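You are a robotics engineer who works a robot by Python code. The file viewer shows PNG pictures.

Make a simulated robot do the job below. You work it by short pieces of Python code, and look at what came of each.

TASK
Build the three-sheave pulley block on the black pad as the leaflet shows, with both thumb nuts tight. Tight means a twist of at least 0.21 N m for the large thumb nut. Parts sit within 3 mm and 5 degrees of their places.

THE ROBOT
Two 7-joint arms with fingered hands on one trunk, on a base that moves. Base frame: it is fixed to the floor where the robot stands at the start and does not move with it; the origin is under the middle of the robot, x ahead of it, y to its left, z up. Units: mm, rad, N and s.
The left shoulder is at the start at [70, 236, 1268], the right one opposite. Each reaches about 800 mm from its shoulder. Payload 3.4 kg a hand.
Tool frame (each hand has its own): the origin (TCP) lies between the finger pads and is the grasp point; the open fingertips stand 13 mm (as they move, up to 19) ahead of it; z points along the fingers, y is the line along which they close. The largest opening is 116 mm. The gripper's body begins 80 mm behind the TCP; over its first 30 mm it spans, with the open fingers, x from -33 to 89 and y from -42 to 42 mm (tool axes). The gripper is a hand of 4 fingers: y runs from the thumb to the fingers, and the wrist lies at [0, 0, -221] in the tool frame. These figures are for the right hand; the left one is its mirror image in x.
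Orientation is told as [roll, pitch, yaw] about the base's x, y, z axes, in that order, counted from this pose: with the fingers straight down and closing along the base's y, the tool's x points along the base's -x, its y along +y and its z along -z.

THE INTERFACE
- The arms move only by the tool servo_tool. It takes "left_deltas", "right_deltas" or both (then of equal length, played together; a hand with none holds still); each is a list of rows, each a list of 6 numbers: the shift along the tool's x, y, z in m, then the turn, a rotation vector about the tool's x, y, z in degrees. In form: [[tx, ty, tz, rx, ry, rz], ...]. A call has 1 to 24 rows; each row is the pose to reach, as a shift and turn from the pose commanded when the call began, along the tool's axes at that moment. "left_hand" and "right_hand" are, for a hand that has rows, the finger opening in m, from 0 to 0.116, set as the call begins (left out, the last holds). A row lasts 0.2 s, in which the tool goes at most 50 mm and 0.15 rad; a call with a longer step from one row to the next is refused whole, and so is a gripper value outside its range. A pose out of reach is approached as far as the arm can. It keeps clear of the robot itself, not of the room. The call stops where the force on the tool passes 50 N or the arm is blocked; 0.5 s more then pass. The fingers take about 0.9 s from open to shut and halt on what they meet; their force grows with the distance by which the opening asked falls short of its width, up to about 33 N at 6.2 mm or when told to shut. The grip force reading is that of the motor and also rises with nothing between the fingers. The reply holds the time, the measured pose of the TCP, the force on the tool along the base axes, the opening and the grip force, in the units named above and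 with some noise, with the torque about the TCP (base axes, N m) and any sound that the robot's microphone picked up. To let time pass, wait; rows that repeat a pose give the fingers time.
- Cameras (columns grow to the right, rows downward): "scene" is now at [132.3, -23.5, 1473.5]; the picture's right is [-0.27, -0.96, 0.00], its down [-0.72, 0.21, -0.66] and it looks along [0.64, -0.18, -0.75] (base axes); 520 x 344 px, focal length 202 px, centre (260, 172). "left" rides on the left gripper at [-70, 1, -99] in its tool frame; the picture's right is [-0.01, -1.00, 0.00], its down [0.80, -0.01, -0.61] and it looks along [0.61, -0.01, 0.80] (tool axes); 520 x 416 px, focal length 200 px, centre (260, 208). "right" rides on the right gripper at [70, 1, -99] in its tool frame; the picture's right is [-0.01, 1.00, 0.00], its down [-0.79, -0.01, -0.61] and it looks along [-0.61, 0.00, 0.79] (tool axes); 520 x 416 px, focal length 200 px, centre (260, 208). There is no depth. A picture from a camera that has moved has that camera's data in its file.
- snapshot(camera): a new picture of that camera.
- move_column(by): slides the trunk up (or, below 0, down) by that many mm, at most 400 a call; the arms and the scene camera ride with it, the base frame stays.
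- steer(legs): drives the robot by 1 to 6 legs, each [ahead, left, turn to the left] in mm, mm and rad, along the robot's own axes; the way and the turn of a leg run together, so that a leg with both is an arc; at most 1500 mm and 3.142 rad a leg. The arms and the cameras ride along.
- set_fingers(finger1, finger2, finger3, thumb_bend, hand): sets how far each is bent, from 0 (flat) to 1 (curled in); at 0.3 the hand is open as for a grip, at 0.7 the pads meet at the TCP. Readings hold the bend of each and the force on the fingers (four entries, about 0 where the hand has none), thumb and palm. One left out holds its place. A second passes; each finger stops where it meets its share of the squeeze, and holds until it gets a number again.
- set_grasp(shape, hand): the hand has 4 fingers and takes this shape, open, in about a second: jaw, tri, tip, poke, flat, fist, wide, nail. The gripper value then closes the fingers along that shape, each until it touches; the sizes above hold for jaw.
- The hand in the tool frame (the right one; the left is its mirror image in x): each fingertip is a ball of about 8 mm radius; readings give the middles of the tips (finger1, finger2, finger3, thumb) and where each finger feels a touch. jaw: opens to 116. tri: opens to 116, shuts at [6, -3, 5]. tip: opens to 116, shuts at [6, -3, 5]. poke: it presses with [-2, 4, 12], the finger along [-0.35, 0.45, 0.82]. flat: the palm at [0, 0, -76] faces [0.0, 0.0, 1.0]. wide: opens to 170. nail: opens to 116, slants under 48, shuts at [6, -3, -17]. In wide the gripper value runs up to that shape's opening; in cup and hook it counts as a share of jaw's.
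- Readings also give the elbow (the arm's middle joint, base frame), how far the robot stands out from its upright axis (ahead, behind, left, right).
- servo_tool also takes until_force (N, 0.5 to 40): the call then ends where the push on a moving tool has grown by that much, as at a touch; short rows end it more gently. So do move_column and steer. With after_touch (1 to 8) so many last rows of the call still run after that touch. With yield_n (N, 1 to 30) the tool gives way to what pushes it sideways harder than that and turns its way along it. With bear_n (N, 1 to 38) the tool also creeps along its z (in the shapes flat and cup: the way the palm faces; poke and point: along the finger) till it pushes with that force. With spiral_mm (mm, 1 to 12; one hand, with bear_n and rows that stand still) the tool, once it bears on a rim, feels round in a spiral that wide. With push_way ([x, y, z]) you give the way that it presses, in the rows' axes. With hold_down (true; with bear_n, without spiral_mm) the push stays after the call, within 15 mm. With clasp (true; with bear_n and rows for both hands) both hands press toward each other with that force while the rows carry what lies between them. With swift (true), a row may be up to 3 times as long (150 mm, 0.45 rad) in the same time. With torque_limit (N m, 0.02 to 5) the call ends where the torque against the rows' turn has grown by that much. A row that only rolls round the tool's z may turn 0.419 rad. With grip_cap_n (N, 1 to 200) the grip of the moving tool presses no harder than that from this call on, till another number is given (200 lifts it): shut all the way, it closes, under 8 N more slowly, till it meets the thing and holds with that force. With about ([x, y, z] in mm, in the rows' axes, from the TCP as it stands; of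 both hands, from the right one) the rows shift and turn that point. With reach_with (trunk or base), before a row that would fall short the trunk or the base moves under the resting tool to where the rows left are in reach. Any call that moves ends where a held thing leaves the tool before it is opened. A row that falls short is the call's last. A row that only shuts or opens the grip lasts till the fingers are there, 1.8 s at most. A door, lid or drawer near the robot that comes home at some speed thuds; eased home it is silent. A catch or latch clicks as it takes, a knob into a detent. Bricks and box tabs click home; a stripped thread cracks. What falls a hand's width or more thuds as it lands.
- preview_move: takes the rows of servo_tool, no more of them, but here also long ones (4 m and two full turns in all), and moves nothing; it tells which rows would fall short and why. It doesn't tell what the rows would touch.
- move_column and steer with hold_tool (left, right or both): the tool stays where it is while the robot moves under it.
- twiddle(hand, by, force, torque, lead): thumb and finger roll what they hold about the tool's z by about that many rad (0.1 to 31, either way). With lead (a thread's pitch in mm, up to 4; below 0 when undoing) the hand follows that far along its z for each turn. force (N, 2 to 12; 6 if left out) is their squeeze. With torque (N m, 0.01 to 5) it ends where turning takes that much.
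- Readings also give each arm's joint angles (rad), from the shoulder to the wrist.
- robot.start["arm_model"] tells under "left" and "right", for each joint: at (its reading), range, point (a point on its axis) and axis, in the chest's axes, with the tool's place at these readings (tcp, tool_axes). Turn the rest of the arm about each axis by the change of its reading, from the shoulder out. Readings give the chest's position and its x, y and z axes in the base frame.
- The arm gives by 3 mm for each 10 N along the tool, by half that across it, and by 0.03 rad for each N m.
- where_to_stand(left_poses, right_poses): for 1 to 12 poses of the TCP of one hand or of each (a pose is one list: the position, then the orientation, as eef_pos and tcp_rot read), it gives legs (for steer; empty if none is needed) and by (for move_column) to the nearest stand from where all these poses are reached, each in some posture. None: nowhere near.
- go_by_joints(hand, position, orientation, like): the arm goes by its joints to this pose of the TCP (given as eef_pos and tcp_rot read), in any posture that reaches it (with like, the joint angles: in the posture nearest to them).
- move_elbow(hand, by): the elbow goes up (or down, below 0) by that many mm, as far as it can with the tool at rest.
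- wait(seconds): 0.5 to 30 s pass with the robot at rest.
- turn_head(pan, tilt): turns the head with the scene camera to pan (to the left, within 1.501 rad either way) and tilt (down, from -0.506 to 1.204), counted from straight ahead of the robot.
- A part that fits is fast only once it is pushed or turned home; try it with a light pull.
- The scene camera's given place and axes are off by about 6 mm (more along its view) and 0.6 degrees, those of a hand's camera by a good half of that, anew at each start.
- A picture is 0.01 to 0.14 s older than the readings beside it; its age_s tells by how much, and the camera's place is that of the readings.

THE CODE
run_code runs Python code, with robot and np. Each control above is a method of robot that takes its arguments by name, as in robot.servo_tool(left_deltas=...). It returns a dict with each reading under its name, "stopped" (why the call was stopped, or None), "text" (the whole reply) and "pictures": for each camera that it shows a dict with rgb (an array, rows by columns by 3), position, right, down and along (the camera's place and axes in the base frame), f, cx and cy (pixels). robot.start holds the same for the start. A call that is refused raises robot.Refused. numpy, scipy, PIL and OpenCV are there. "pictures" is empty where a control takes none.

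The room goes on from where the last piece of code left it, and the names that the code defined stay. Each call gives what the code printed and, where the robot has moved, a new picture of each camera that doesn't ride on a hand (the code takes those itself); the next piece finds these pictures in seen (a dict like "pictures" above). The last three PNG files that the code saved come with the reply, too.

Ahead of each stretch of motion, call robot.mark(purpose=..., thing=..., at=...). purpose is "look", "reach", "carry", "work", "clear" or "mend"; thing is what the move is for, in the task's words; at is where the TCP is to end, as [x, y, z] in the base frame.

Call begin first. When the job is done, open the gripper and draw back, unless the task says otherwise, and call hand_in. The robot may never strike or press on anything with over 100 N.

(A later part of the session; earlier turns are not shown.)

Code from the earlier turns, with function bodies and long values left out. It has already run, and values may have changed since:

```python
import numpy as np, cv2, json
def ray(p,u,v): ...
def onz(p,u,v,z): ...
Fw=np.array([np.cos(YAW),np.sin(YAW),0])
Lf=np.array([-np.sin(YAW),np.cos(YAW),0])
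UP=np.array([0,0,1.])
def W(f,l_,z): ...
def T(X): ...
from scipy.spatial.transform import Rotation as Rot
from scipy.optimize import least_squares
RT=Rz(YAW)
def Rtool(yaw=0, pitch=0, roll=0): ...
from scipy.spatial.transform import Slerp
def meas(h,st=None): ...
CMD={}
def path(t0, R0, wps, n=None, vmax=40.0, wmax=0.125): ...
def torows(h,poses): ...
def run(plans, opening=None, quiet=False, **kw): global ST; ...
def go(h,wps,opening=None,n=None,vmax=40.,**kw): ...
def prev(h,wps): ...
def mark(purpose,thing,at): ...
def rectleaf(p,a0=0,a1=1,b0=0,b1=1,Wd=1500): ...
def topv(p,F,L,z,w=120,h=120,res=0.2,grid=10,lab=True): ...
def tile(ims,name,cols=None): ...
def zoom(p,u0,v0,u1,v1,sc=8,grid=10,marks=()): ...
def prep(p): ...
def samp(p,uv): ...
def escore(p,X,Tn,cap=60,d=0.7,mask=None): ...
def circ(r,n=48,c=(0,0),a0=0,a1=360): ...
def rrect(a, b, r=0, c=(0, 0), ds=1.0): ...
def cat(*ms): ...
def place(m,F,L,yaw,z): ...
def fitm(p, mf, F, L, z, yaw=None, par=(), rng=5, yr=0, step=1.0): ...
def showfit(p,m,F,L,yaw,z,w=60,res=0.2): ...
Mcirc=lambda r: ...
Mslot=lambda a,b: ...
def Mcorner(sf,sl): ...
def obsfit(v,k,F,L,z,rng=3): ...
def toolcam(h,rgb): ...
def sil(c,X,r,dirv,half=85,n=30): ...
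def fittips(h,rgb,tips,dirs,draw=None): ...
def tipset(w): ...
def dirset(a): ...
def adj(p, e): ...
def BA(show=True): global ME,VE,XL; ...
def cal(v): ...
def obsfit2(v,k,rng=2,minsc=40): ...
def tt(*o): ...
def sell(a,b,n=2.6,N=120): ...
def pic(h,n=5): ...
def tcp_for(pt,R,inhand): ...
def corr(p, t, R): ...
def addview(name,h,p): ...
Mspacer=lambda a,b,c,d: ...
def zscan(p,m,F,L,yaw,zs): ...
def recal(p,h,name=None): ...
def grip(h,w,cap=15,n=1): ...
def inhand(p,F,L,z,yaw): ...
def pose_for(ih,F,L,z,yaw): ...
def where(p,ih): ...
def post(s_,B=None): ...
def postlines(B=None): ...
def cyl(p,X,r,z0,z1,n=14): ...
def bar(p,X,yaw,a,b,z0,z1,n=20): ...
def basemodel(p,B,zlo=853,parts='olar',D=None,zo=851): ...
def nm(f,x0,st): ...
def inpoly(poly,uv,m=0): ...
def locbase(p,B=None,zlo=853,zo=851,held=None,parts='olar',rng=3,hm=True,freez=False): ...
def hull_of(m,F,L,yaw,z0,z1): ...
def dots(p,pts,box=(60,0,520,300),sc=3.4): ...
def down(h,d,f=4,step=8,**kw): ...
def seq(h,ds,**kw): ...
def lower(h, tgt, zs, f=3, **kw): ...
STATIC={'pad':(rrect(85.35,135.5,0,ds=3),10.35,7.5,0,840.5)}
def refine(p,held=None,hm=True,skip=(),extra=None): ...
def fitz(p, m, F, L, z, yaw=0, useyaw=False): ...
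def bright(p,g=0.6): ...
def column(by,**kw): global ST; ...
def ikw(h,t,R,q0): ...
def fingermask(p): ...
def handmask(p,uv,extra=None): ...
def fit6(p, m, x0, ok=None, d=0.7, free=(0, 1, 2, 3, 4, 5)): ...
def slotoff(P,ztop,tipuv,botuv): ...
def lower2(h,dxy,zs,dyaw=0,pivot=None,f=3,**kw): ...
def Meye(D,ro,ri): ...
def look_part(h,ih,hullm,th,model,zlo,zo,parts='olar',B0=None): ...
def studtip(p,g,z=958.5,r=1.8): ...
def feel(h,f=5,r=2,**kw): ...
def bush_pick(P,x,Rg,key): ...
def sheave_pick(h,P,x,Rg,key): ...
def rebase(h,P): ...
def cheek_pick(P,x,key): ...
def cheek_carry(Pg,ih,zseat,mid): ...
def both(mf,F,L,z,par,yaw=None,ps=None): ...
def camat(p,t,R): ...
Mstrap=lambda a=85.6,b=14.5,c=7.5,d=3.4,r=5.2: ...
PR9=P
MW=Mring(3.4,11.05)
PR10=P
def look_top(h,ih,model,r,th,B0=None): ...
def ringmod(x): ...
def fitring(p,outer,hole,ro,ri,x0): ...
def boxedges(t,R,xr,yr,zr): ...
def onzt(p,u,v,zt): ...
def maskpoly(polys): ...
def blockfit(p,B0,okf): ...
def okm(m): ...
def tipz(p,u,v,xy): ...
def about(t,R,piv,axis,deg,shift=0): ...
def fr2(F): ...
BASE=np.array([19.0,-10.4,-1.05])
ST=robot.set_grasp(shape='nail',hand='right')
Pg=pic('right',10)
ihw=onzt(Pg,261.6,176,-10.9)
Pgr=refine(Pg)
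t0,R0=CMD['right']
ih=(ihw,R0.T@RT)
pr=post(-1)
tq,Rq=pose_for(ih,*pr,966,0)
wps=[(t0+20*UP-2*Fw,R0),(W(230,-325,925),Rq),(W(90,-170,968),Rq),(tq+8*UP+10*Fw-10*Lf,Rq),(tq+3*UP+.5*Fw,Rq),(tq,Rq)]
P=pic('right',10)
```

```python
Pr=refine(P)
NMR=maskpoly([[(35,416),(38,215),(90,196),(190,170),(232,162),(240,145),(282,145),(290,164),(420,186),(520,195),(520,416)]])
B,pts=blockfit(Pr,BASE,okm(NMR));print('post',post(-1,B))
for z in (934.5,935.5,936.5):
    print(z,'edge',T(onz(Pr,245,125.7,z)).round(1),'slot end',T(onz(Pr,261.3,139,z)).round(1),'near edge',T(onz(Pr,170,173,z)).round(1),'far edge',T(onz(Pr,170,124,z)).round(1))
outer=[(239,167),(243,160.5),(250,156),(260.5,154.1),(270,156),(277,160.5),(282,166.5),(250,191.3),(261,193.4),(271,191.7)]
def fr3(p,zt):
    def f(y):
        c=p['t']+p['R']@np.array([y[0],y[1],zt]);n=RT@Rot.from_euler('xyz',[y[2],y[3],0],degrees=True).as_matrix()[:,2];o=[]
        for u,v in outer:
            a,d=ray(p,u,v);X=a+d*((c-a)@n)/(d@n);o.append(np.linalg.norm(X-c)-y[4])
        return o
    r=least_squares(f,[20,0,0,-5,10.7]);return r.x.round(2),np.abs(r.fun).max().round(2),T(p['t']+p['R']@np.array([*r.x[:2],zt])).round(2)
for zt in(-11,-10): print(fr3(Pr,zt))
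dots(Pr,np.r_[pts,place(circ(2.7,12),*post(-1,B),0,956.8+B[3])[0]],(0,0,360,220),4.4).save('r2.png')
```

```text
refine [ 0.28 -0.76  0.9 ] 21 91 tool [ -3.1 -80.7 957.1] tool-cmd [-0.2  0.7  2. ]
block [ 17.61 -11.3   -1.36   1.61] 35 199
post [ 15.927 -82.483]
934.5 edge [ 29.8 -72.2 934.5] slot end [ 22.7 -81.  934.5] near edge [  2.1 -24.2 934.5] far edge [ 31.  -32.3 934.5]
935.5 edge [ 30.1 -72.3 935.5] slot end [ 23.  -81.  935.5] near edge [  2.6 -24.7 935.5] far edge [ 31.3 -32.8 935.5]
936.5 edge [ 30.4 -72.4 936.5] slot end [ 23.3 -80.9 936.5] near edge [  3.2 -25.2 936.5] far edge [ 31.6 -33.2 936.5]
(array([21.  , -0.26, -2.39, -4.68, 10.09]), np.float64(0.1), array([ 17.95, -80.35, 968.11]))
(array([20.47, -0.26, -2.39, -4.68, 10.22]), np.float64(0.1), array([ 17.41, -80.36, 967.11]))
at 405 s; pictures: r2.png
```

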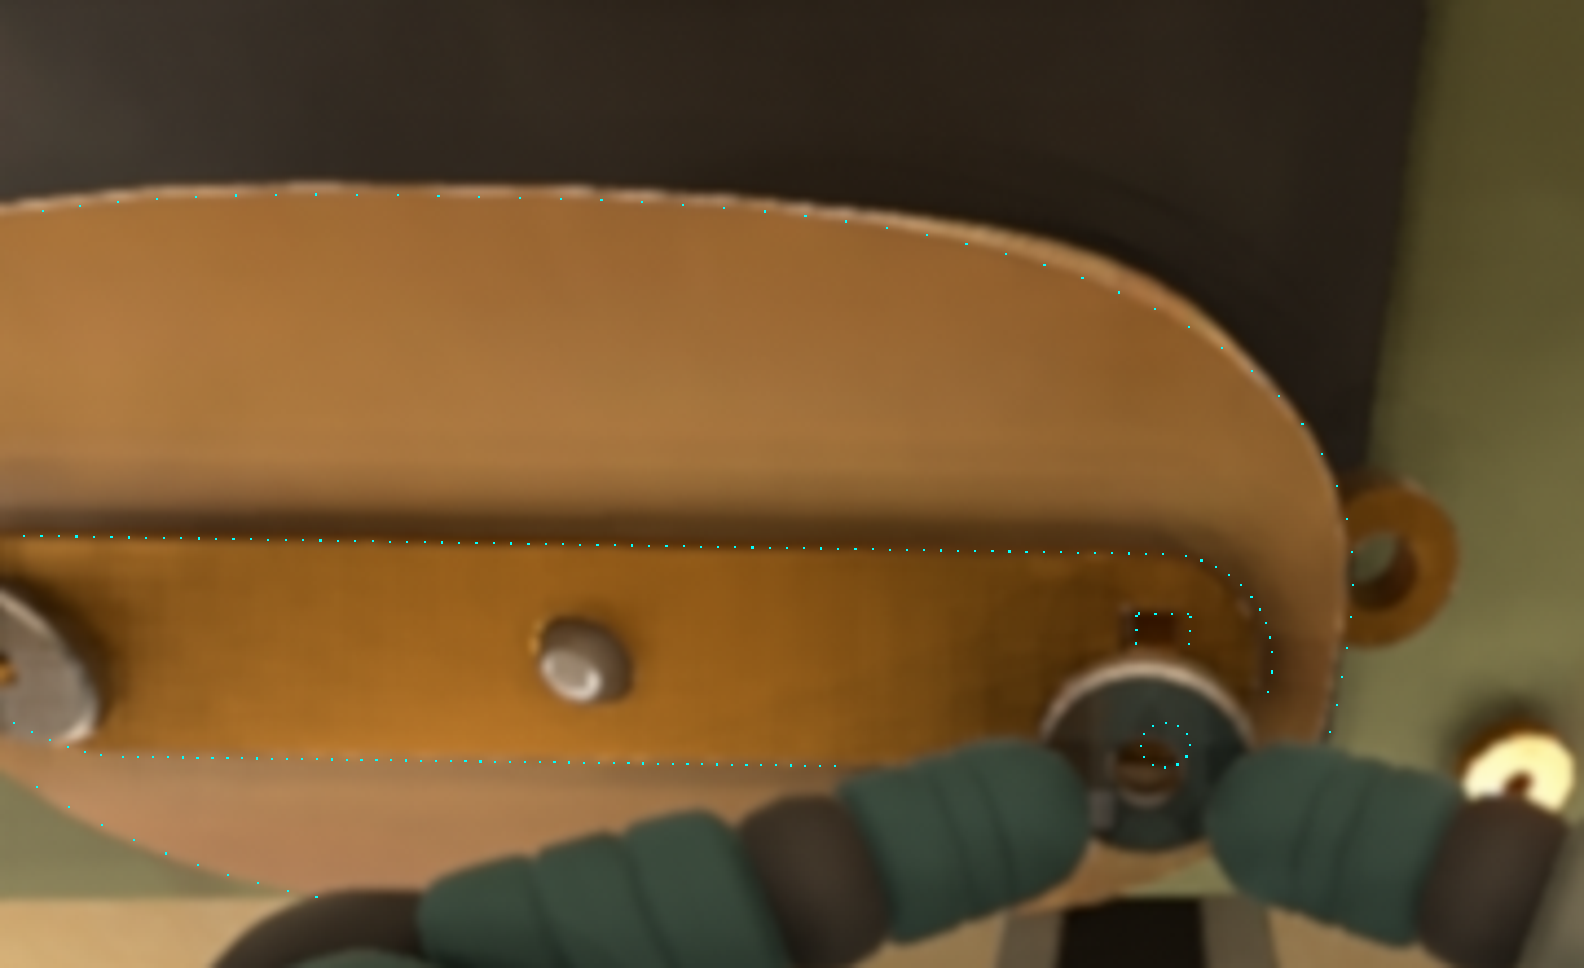

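```python
rebase('right',Pr)
seq('right',[(-0.9,-0.55,-1),(-1.6,-1.0,-2.2),(-1.7,-1.0,-3)],until_force=2)
print(ST['right_finger forces'],ST.get('right_touch'))
P=pic('right',10);Pr=refine(P)
B,pts=blockfit(Pr,B,okm(NMR));print('post',post(-1,B))
print(fr3(Pr,-10))
zoom(bright(P),220,115,305,210,12,5,marks=[place(circ(1.9,24),post(-1,B)[0],post(-1,B)[1]+.9,0,956.8+B[3])[0]]).save('r.png')
```

```text
right T [ -4.2 -81.4 951.4] rpy [  0.2   0.1 180. ] meas-cmd [ 0.6  0.3 -2.7] F [-0.1  0.4  0. ] w 6.6 grip 2.9 q [ 1.18  0.6  -1.5   2.33 -1.91  1.68  0.28] stop: None t 406.6
["right joints allow a turn about the tool's z of: [2.793, -3.316]"]
[2.1, 0.0, 0.0, 0.1, 2.2, 0.0] [[20.0, 10.4, -9.1], None, None, [19.9, -10.9, -9.9]]
refine [-0.59 -1.51  0.3 ] 21 92 tool [ -5.5 -82.2 952.6] tool-cmd [-0.8 -0.5 -1.6]
block [ 16.04 -11.82  -1.4    0.14] 35 188
post [ 14.298 -83.   ]
(array([20.46, -0.27, -2.37, -4.72, 10.22]), np.float64(0.1), array([ 14.92, -81.91, 962.57]))
at 407 s; pictures: scene, r.png
```

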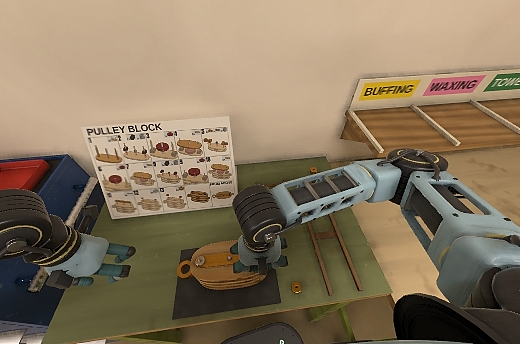

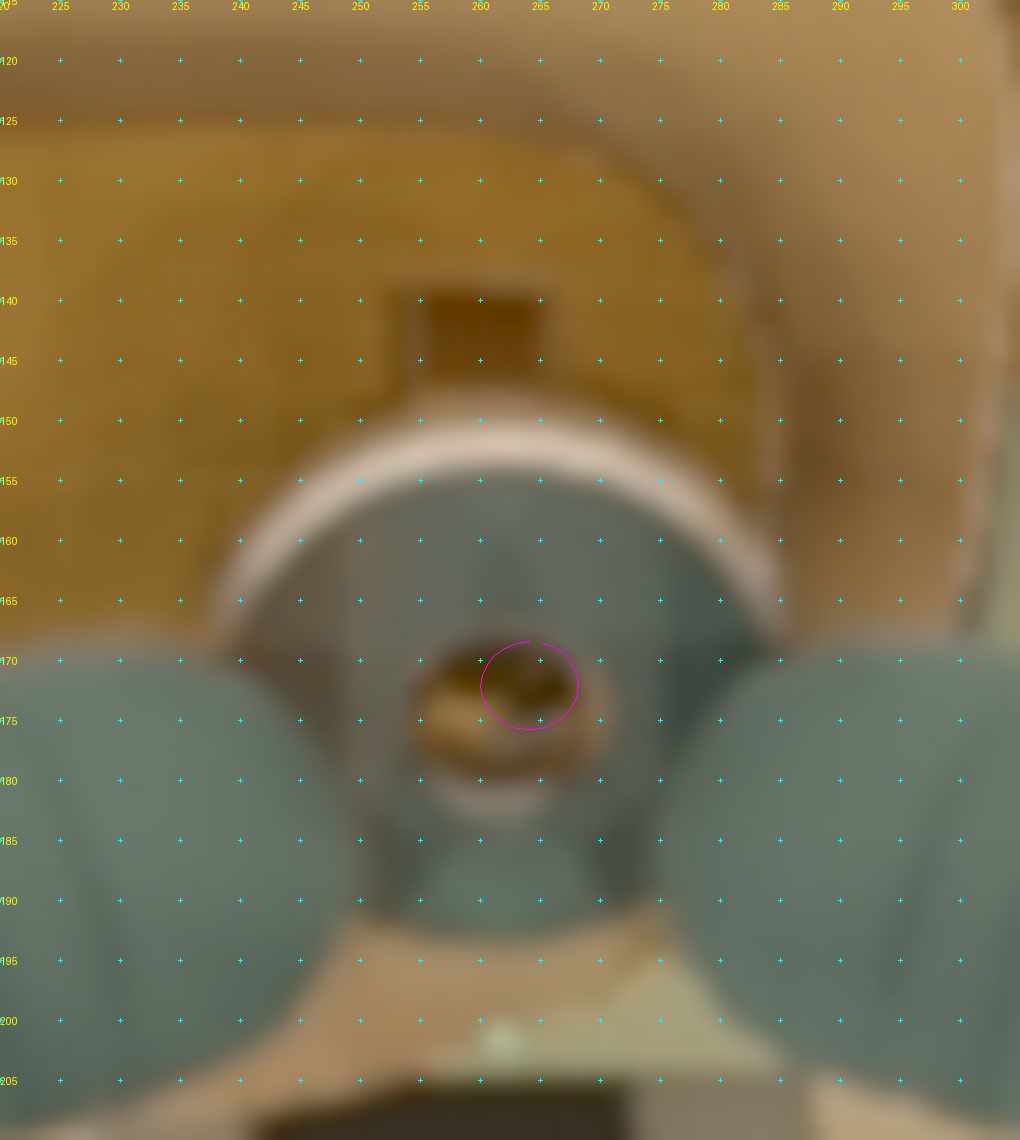

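```python
lower2('right',np.array([-0.6,0.1]),[0.6,1.8,3,4.2,5.6,7.2,9.5,12,15,18,20.5,22,23.5,24.5],f=2)
print(ST['right_finger forces'],ST.get('right_touch'))
P=pic('right',10);Pr=refine(P);print(T(Pr['t']+Pr['R']@np.array([20.5,0,-10])))
zoom(bright(P),220,115,305,230,10,5).save('r.png')
```

```text
right T [ -5.2 -81.9 931.6] rpy [  0.2   0.1 180. ] meas-cmd [0. 0. 0.] F [-0.6  0.7  0.1] w 6.6 grip 3.0 q [ 1.15  0.6  -1.54  2.31 -1.98  1.65  0.26] stop: stopped in row 13 (right hand): the force on the tool changed by as much as was asked; the commanded pose now lies on the row's line, as far along as the tool got t 409.7
["right joints allow a turn about the tool's z of: [2.967, -3.316]", "stopped in row 13 (right hand): the force on the tool changed by as much as was asked; the commanded pose now lies on the row's line, as far along as the tool got"]
[2.3, 0.0, 0.0, 0.1, 2.6, 0.0] [[19.7, 10.5, -10.1], None, None, [20.3, -10.7, -9.9]]
refine [-0.91 -0.77  1.76] 22 83 tool [ -6.5 -80.9 933.7] tool-cmd [-1.3  0.9  2.1]
[ 13.987 -80.932 943.687]
at 410 s; pictures: scene, r.png
```

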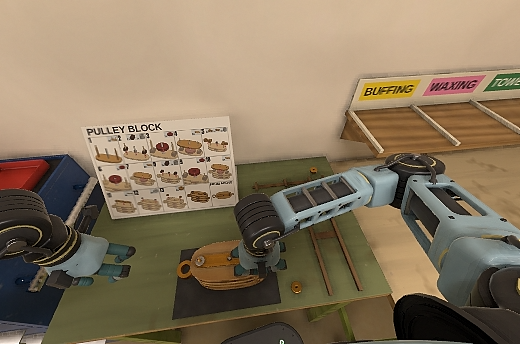

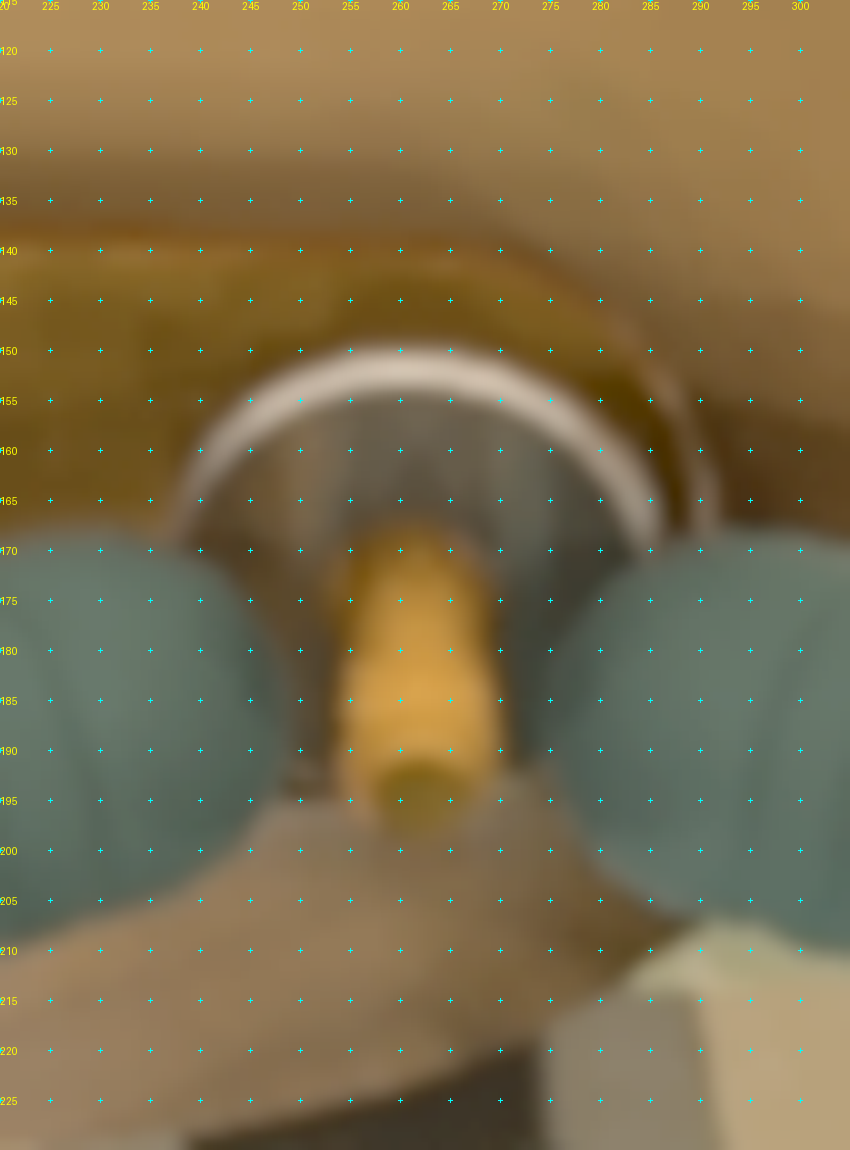

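```python
mark('clear','washer',CMD['right'][0]+45*UP)
grip('right',31,5)
P=pic('right',10);Pr=refine(P);PRs=Pr
B,pts=blockfit(Pr,B,okm(maskpoly([[(0,416),(0,200),(140,165),(232,160),(232,230),(292,230),(292,160),(520,170),(520,416)]])));print(post(-1,B))
xw,sc=fitm(Pr,lambda:MW,*post(-1,B),939.5+B[3],None,(),rng=2);print(xw,sc,fitz(Pr,MW,*xw[:2],939.5+B[3]))
zoom(P,0,0,460,300,3.4,0).save('r2.png');zoom(bright(P),220,115,305,230,10,5).save('r.png')
def nutyaw(p,F,L,z):
    def poly(rf,ph):
        Pp=[];D=[]
        for k in range(12):
            a=np.radians(ph+30*k);n=np.array([np.cos(a),np.sin(a)]);t_=np.array([-n[1],n[0]])
            for s_ in np.linspace(-2.8,2.8,6): Pp.append(rf*n+s_*t_);D.append(t_)
        return np.array(Pp),np.array(D)
    best=None
    for ph in range(0,30,5):
        x,sc=nm(lambda x:-escore(p,*place(poly(x[2],x[3]),x[0],x[1],0,z)),[F,L,13.6,ph],[.4,.4,.3,3])
        if best is None or sc>best[1]: best=(x.round(2),sc)
    return best
print('nut2',nutyaw(PR9,348,-341.4,852.6),nutyaw(PR10,348,-341.4,852.6),STATIC['nut1'][1:])
```

```text
right T [ -5.4 -82.  931.2] rpy [  0.2   0.1 180. ] meas-cmd [-0.2 -0.1 -0.4] F [-0.2  0.3  0.8] w 30.8 grip 0.0 q [ 1.14  0.6  -1.54  2.31 -1.98  1.65  0.26] stop: None t 410.9
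["right joints allow a turn about the tool's z of: [2.967, -3.316]"]
[[18.4, 23.5, -17.1], [-18.7, 23.6, -17.3], [-19.2, -22.8, -18.3], [18.4, -23.3, -17.8]] [0.1, 0.0, 0.0, 0.1, 0.0, 0.0]
refine [ 1.64  0.85 -0.53] 20 98 tool [ -4.1 -79.4 931. ] tool-cmd [ 1.   2.5 -0.6]
block [17.78 -8.74 -1.28 -0.17] 37 149
[ 16.184 -79.924]
[ 16.144 -79.573  -0.   ] 38.07065951900905 (array([ 17.174, -79.506, 942.061]), np.float64(39.84542465209961))
nut2 (array([ 348.15, -341.54,   13.62,   -8.27]), np.float64(53.31504821777344)) (array([ 348.3 , -341.55,   13.72,   21.22]), np.float64(41.15412139892578)) (np.float64(-46.749320713907004), np.float64(-172.52467259531247), 0, 852.4)
at 411 s; pictures: scene, r2.png, r.png
```

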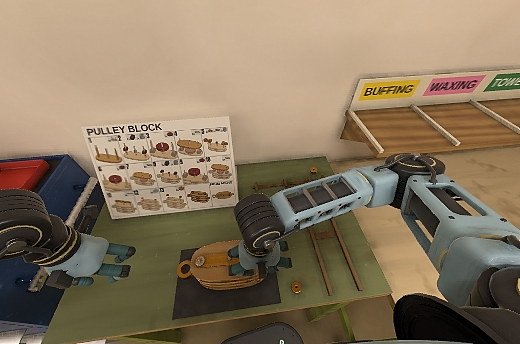

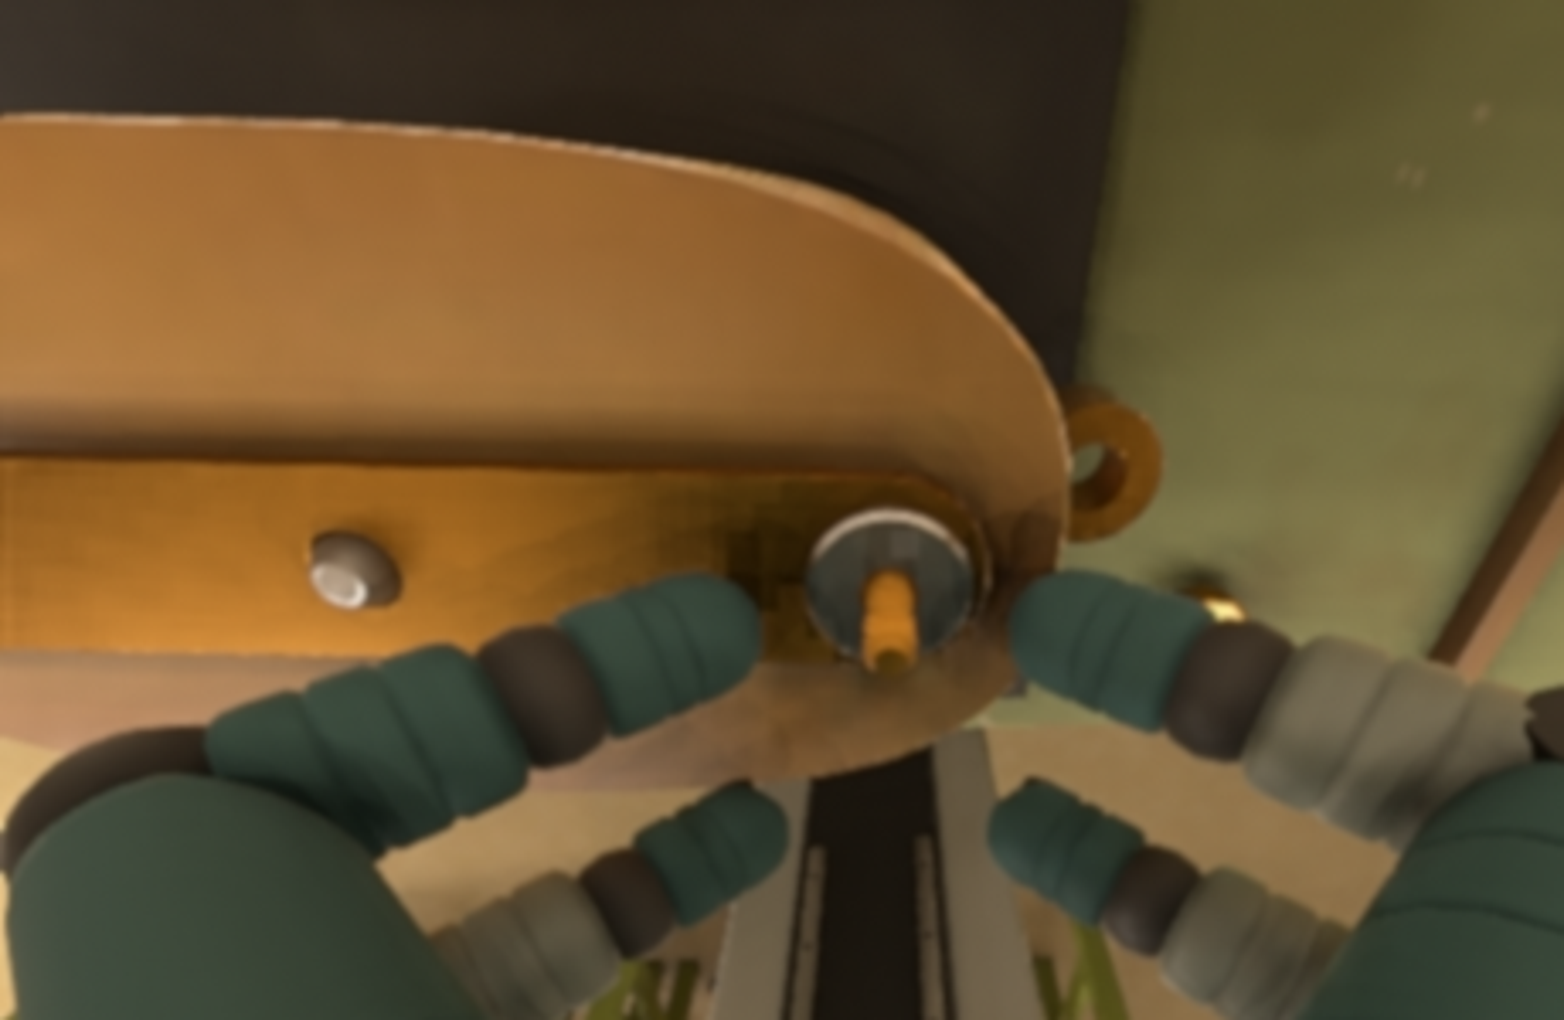

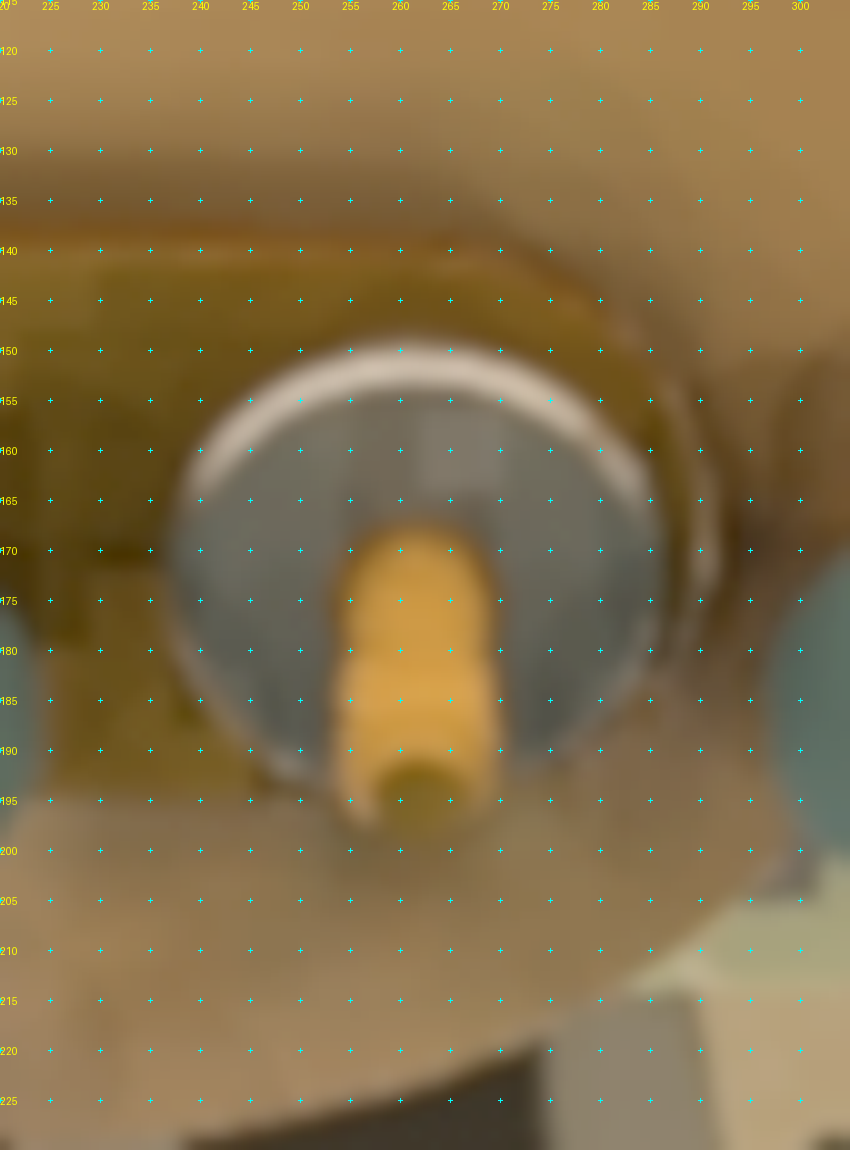

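```python
BASE=np.array([18.0,-10.2,-1.3]);ZS=936.3;ZC=932.3
Rr_=Rtool(231.5);hr=W(348.2,-341.5,888);Rl_=Rtool(0);hl_=W(-46.8,-172.5,886)
mark('reach','thumb nut',hl_-31*UP)
ST=robot.set_grasp(shape='tip',hand='left')
t0,R0=meas('right');t0=CMD['right'][0];R0=CMD['right'][1];tl,Rl=CMD['left']
wr=[(t0+28*UP+2*Fw,R0),(W(70,-135,975),Rtool(190)),(W(240,-275,950),Rtool(214)),(hr+20*UP-10*Fw+6*Lf,Rtool(229)),(hr,Rr_)]
wl=[(W(-20,120,988),Rl_),(W(-45,-70,975),Rl_),(hl_+42*UP+8*Lf,Rl_),(hl_,Rl_)]
pr_=path(t0,R0,wr);pl_=path(tl,Rl,wl);print(len(pr_),len(pl_))
pl_=[(tl,Rl)]*5+pl_;n=max(len(pl_),len(pr_));pr_+= [pr_[-1]]*(n-len(pr_))
r_=robot.preview_move(right_deltas=torows('right',pr_),left_deltas=torows('left',pl_));print(r_['text']);assert 'short' not in r_['text']
run({'right':pr_,'left':pl_},{'left':26})
PL=refine(pic('left',10));print('nut1',nutyaw(PL,-46.8,-172.5,852.5),PL['tips'])
zoom(PL,0,0,520,330,3,0).save('l.png')
```

```text
15 14
every row is in reach
left fingertips at the last pose, as now bent (base frame): [[518.0, -169.0, 881.0], [483.0, -155.0, 881.0], [436.0, -274.0, 881.0], [471.0, -290.0, 881.0]]
right fingertips at the last pose, as now bent (base frame): [[814.0, -535.0, 904.0], [782.0, -555.0, 904.0], [758.0, -513.0, 904.0], [790.0, -494.0, 905.0]]
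right T [ 348.5 -342.4  887.8] rpy [  -0.1    0.1 -128.5] meas-cmd [ 0.3 -0.9 -0.2] F [-0.1 -1.1  0.9] w 31.1 grip 0.2 q [ 1.25  0.65 -1.39  0.79 -1.74  1.38 -2.2 ] stop: None t 417.0
left T [ -49.5 -170.5  886. ] rpy [ 0.  -0.1 -0.3] meas-cmd [-2.7  2.   0. ] F [-0.1 -0.2 -0.1] w 24.5 grip 0.0 q [ 1.29 -0.24 -1.83  1.68 -1.87  1.42  0.26] stop: None t 417.0
["left joints allow a turn about the tool's z of: [3.316, -2.967]", "right joints allow a turn about the tool's z of: [5.236, -0.698]"]
refine [-0.27 -0.41 -1.45] 42 75 tool [ -49.7 -170.4  884.6] tool-cmd [-2.9  2.1 -1.4]
nut1 (array([ -46.77, -172.58,   12.4 ,   15.24]), np.float64(69.09100341796875)) [[-20.   21.1   4.9]
 [ 18.6  21.    5.1]
 [ 18.7 -20.8   5.1]
 [-19.5 -20.7   5.4]]
at 417 s; pictures: scene, l.png
```

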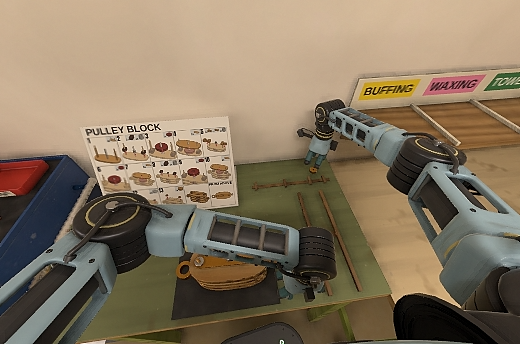

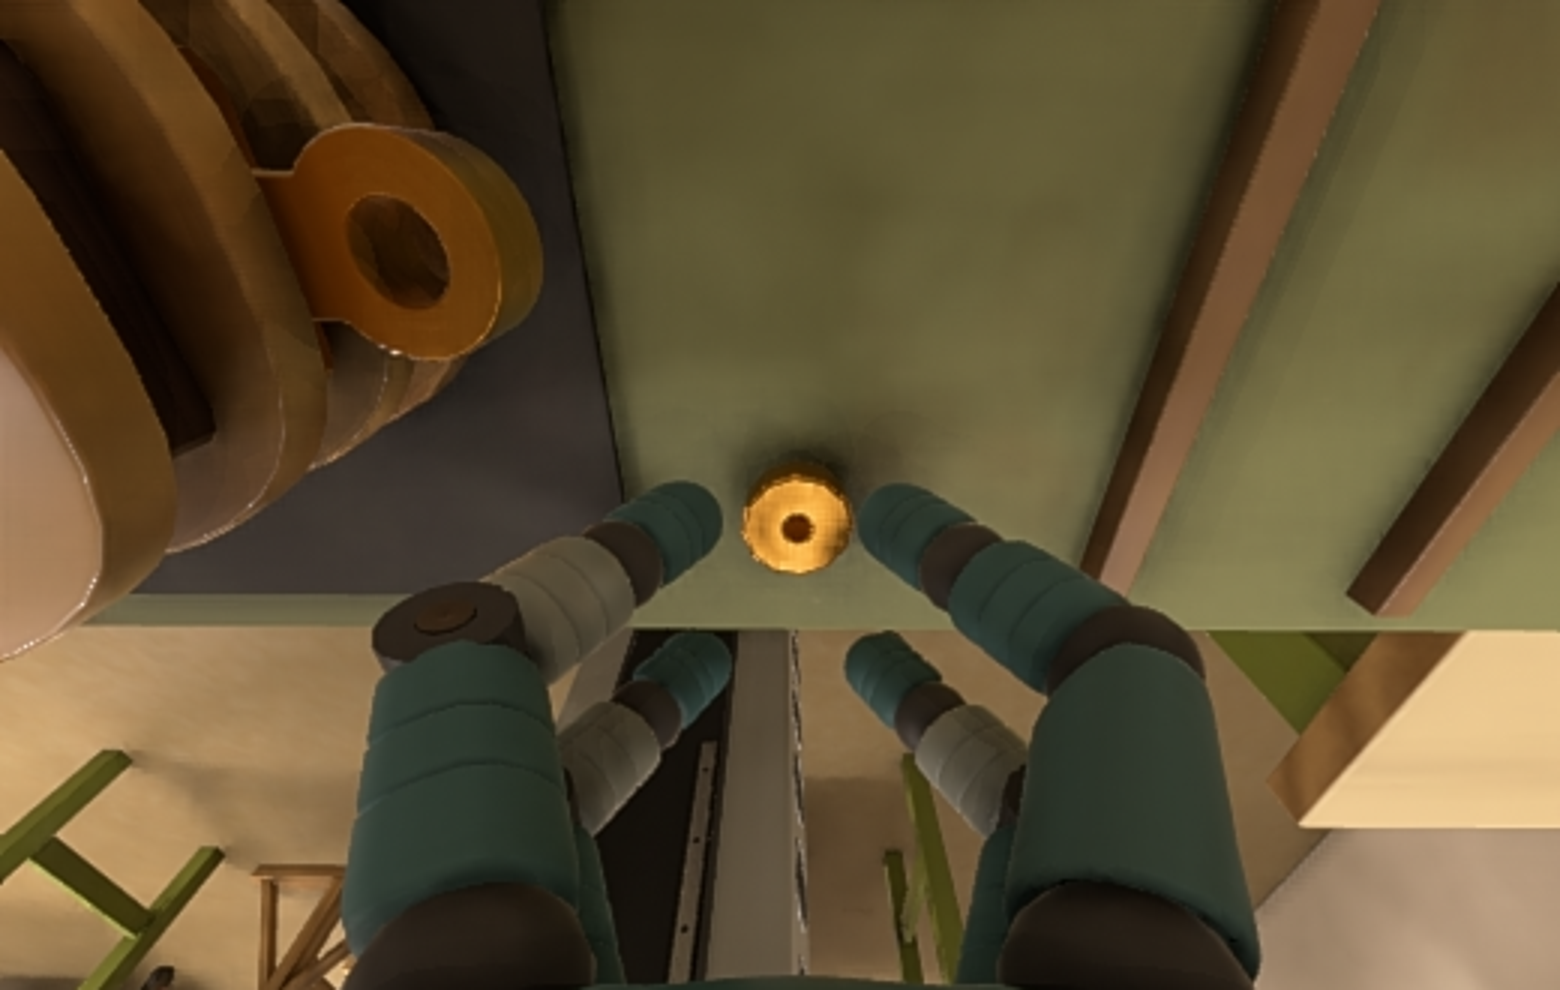

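```python
PRn=refine(pic('right',10))
tile([topv(PL,-46.8,-172.6,852.5,40,40,0.06,5),topv(PR10,348.2,-341.5,852.5,40,40,0.06,5)],'t.png')
zoom(PRn,100,40,420,300,4,0).save('r.png')
```

```text
refine [ 0.83 -0.86  0.32] 40 96 tool [ 349.5 -342.9  887.4] tool-cmd [ 1.3 -1.4 -0.6]
at 417 s; pictures: t.png, r.png
```

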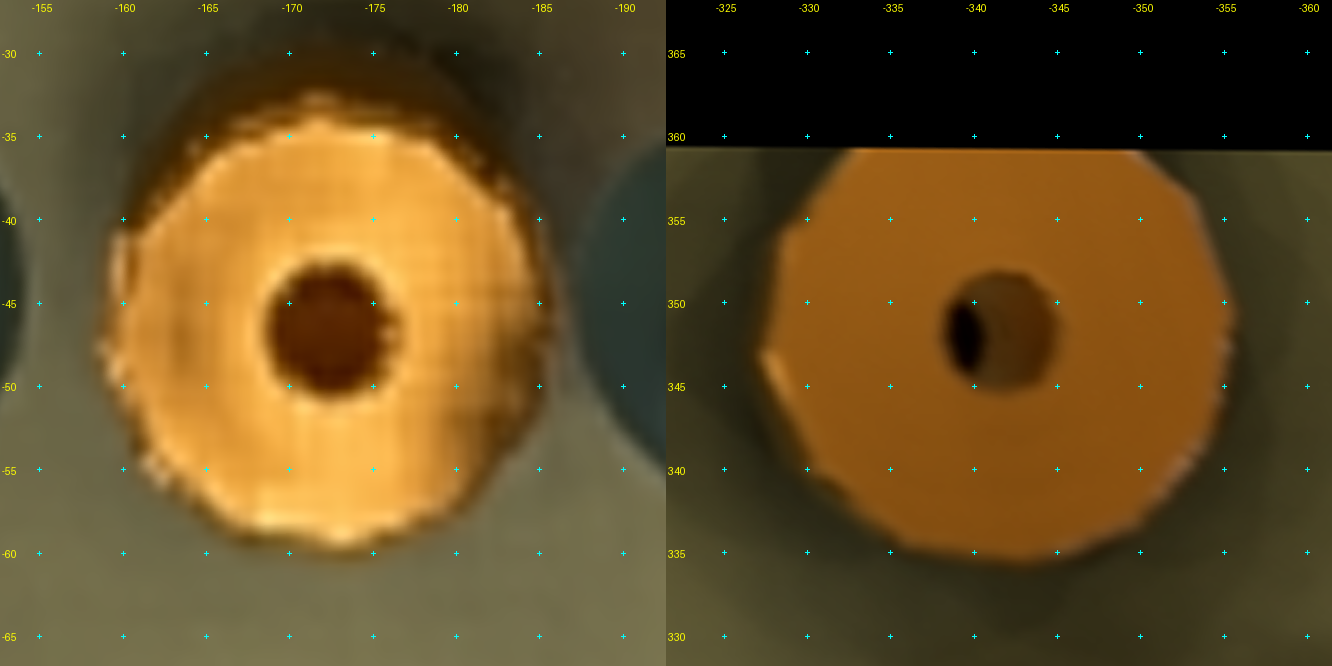

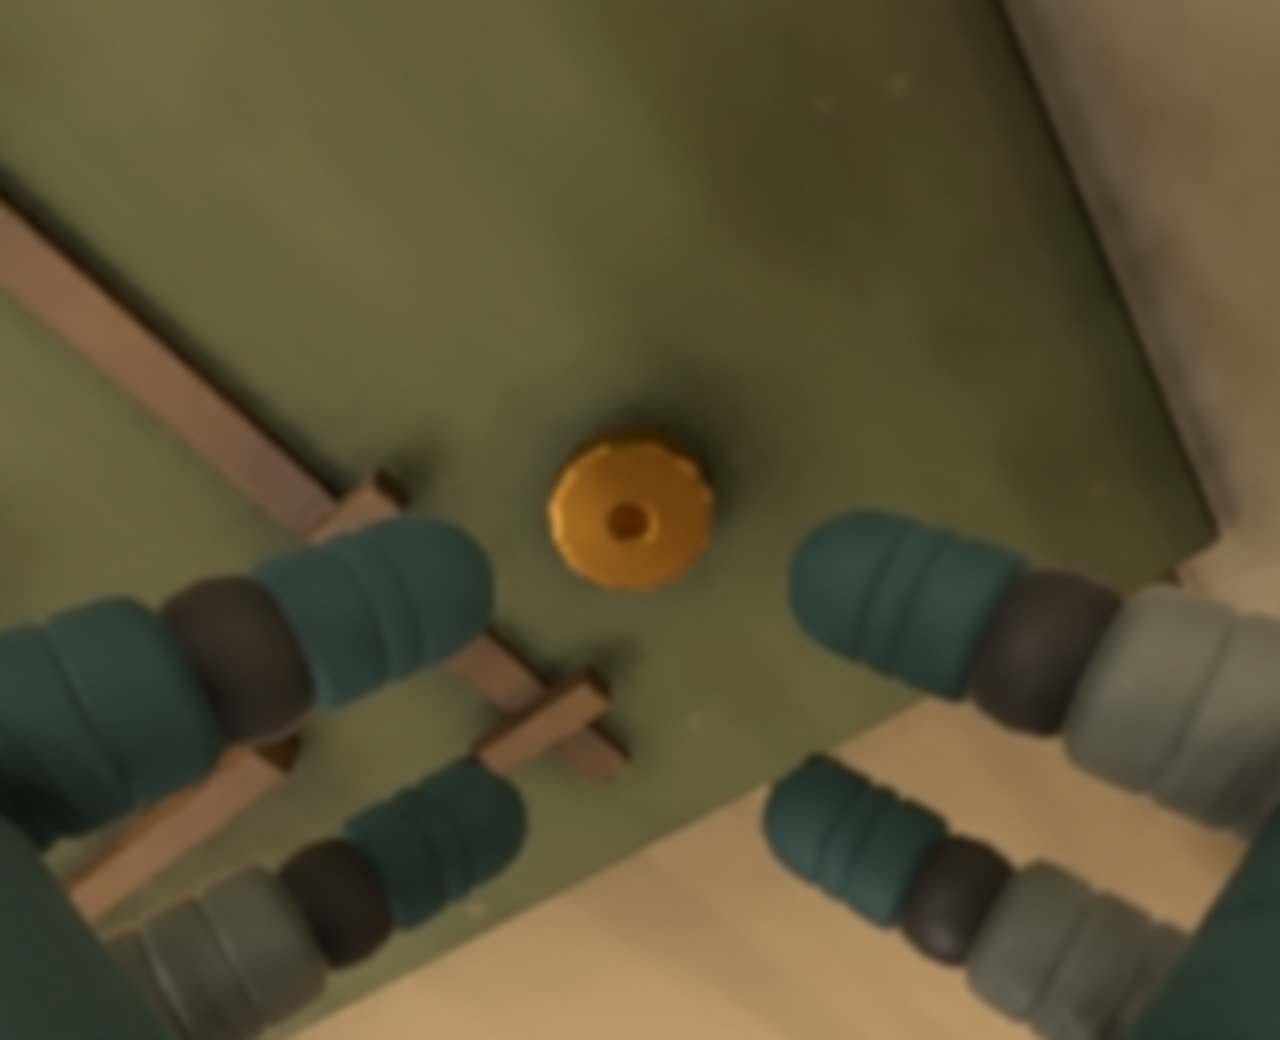

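```python
n2,_=nutyaw(PRn,348.2,-341.5,852.5);print(n2)
ST=robot.set_grasp(shape='tip',hand='right')
rebase('left',PL);rebase('right',PRn)
def desc(h,tg,Rg,us):
    t0,R0=CMD[h];D=t0[2]-tg[2];sl=Slerp([0,1],Rot.from_matrix(np.array([R0,Rg])))
    return [(np.r_[t0[:2]+(tg[:2]-t0[:2])*min(1,1.8*u)*.92,t0[2]-D*u],sl(min(1,1.6*u)).as_matrix()) for u in us]
us=(.1,.24,.4,.56,.71,.85,.95,1)
run({'left':desc('left',W(-46.8,-172.6,855.0),Rtool(18.5),us),'right':desc('right',W(n2[0],n2[1],855.0),Rtool(231.5),(.02,.08,.2,.4,.62,.82,.95,1))},{'right':24},until_force=3)
PL=refine(pic('left',10));PRn=refine(pic('right',10))
print(inhand(PL,-46.8,-172.6,852.5,0)[0],inhand(PRn,*n2[:2],852.5,0)[0])
tile([zoom(PL,190,130,340,260,5,0,marks=[place(circ(14),-46.8,-172.6,0,852.5)[0]]),zoom(PRn,190,130,340,260,5,0,marks=[place(circ(14),*n2[:2],0,852.5)[0]])],'t.png')
```

```text
[ 348.07 -341.21   13.69   -7.  ]
left T [ -48.  -173.5  855.9] rpy [-0.1 -0.1 18.5] meas-cmd [-1.  -1.1  0.9] F [ 0.7 -0.6  0.9] w 24.5 grip 0.1 q [ 1.21 -0.26 -1.87  1.61 -1.93  1.39  0.55] stop: None t 420.4
right T [ 347.5 -340.5  854.8] rpy [  -0.1    0.1 -128.5] meas-cmd [-0.7  0.9 -0.2] F [-0.6 -0.2 -0.2] w 23.0 grip 0.1 q [ 1.21  0.6  -1.39  0.69 -1.74  1.32 -2.24] stop: None t 420.4
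["left joints allow a turn about the tool's z of: [3.491, -2.618]", "right joints allow a turn about the tool's z of: [5.236, -0.698]"]
refine [-0.41 -1.83  0.03] 47 59 tool [ -45.9 -175.4  855.7] tool-cmd [ 1.1 -3.   0.7]
refine [ 1.8  -0.47 -0.29] 42 91 tool [ 348.3 -340.8  854.9] tool-cmd [ 0.1  0.5 -0.1]
[-0.048  2.976  3.233] [-0.457  0.041  2.378]
at 420 s; pictures: scene, t.png
```

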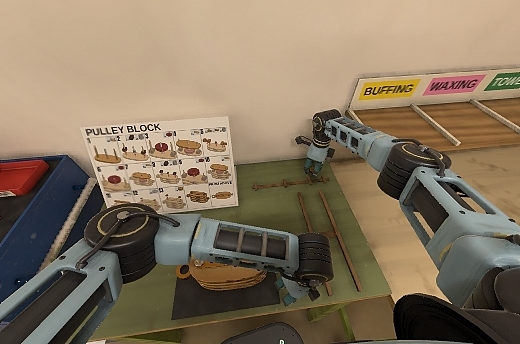

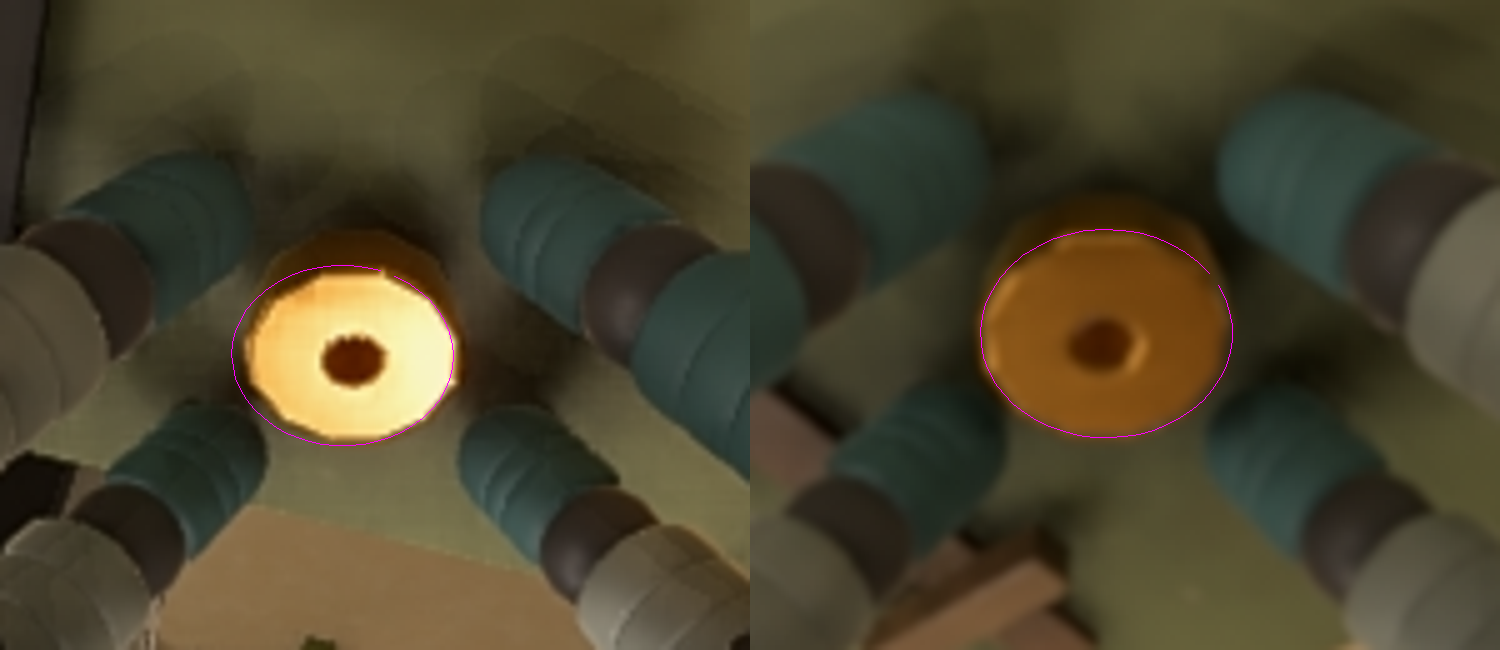

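```python
tl,Rl=CMD['left']
run({'left':[(tl+Rl@np.array([0,1.2,0.9]),Rl)]*5,'right':[CMD['right']]*5},{'left':0,'right':0},grip_cap_n=6)
for h in('left','right'): print(ST[h+'_fingertips'],ST[h+'_finger forces'],ST.get(h+'_touch'))
STATIC.pop('nut1',None);STATIC.pop('nut2',None)
PLg=pic('left',10);PRg=pic('right',10)
tile([zoom(bright(PLg),220,150,305,245,9,5),zoom(bright(PRg),220,150,305,245,9,5)],'t.png')
```

```text
left T [ -47.7 -172.1  854.5] rpy [-0.1 -0.1 18.5] meas-cmd [-0.3 -0.8  0.4] F [-0.1 -0.3  0.9] w 0.2 grip 6.4 q [ 1.21 -0.25 -1.87  1.61 -1.94  1.39  0.55] stop: None t 422.1
right T [ 347.6 -340.1  854.3] rpy [  -0.1    0.1 -128.5] meas-cmd [-0.6  1.2 -0.7] F [ 0.6 -0.7  0.9] w 0.0 grip 6.3 q [ 1.21  0.6  -1.39  0.69 -1.74  1.32 -2.23] stop: None t 422.1
["left joints allow a turn about the tool's z of: [3.491, -2.618]", "right joints allow a turn about the tool's z of: [5.236, -0.698]"]
[[-18.7, 5.5, 5.1], [19.2, 6.2, 3.9], [18.3, -6.4, 4.3], [-19.2, -5.1, 4.6]] [0.0, 0.0, 0.0, 0.0, 0.0, 0.1] None
[[19.6, 7.3, 3.6], [-19.3, 6.4, 4.2], [-19.6, -5.0, 3.6], [19.4, -4.9, 4.1]] [0.1, 0.0, 0.0, 0.1, 0.1, 0.0] None
at 422 s; pictures: scene, t.png
```

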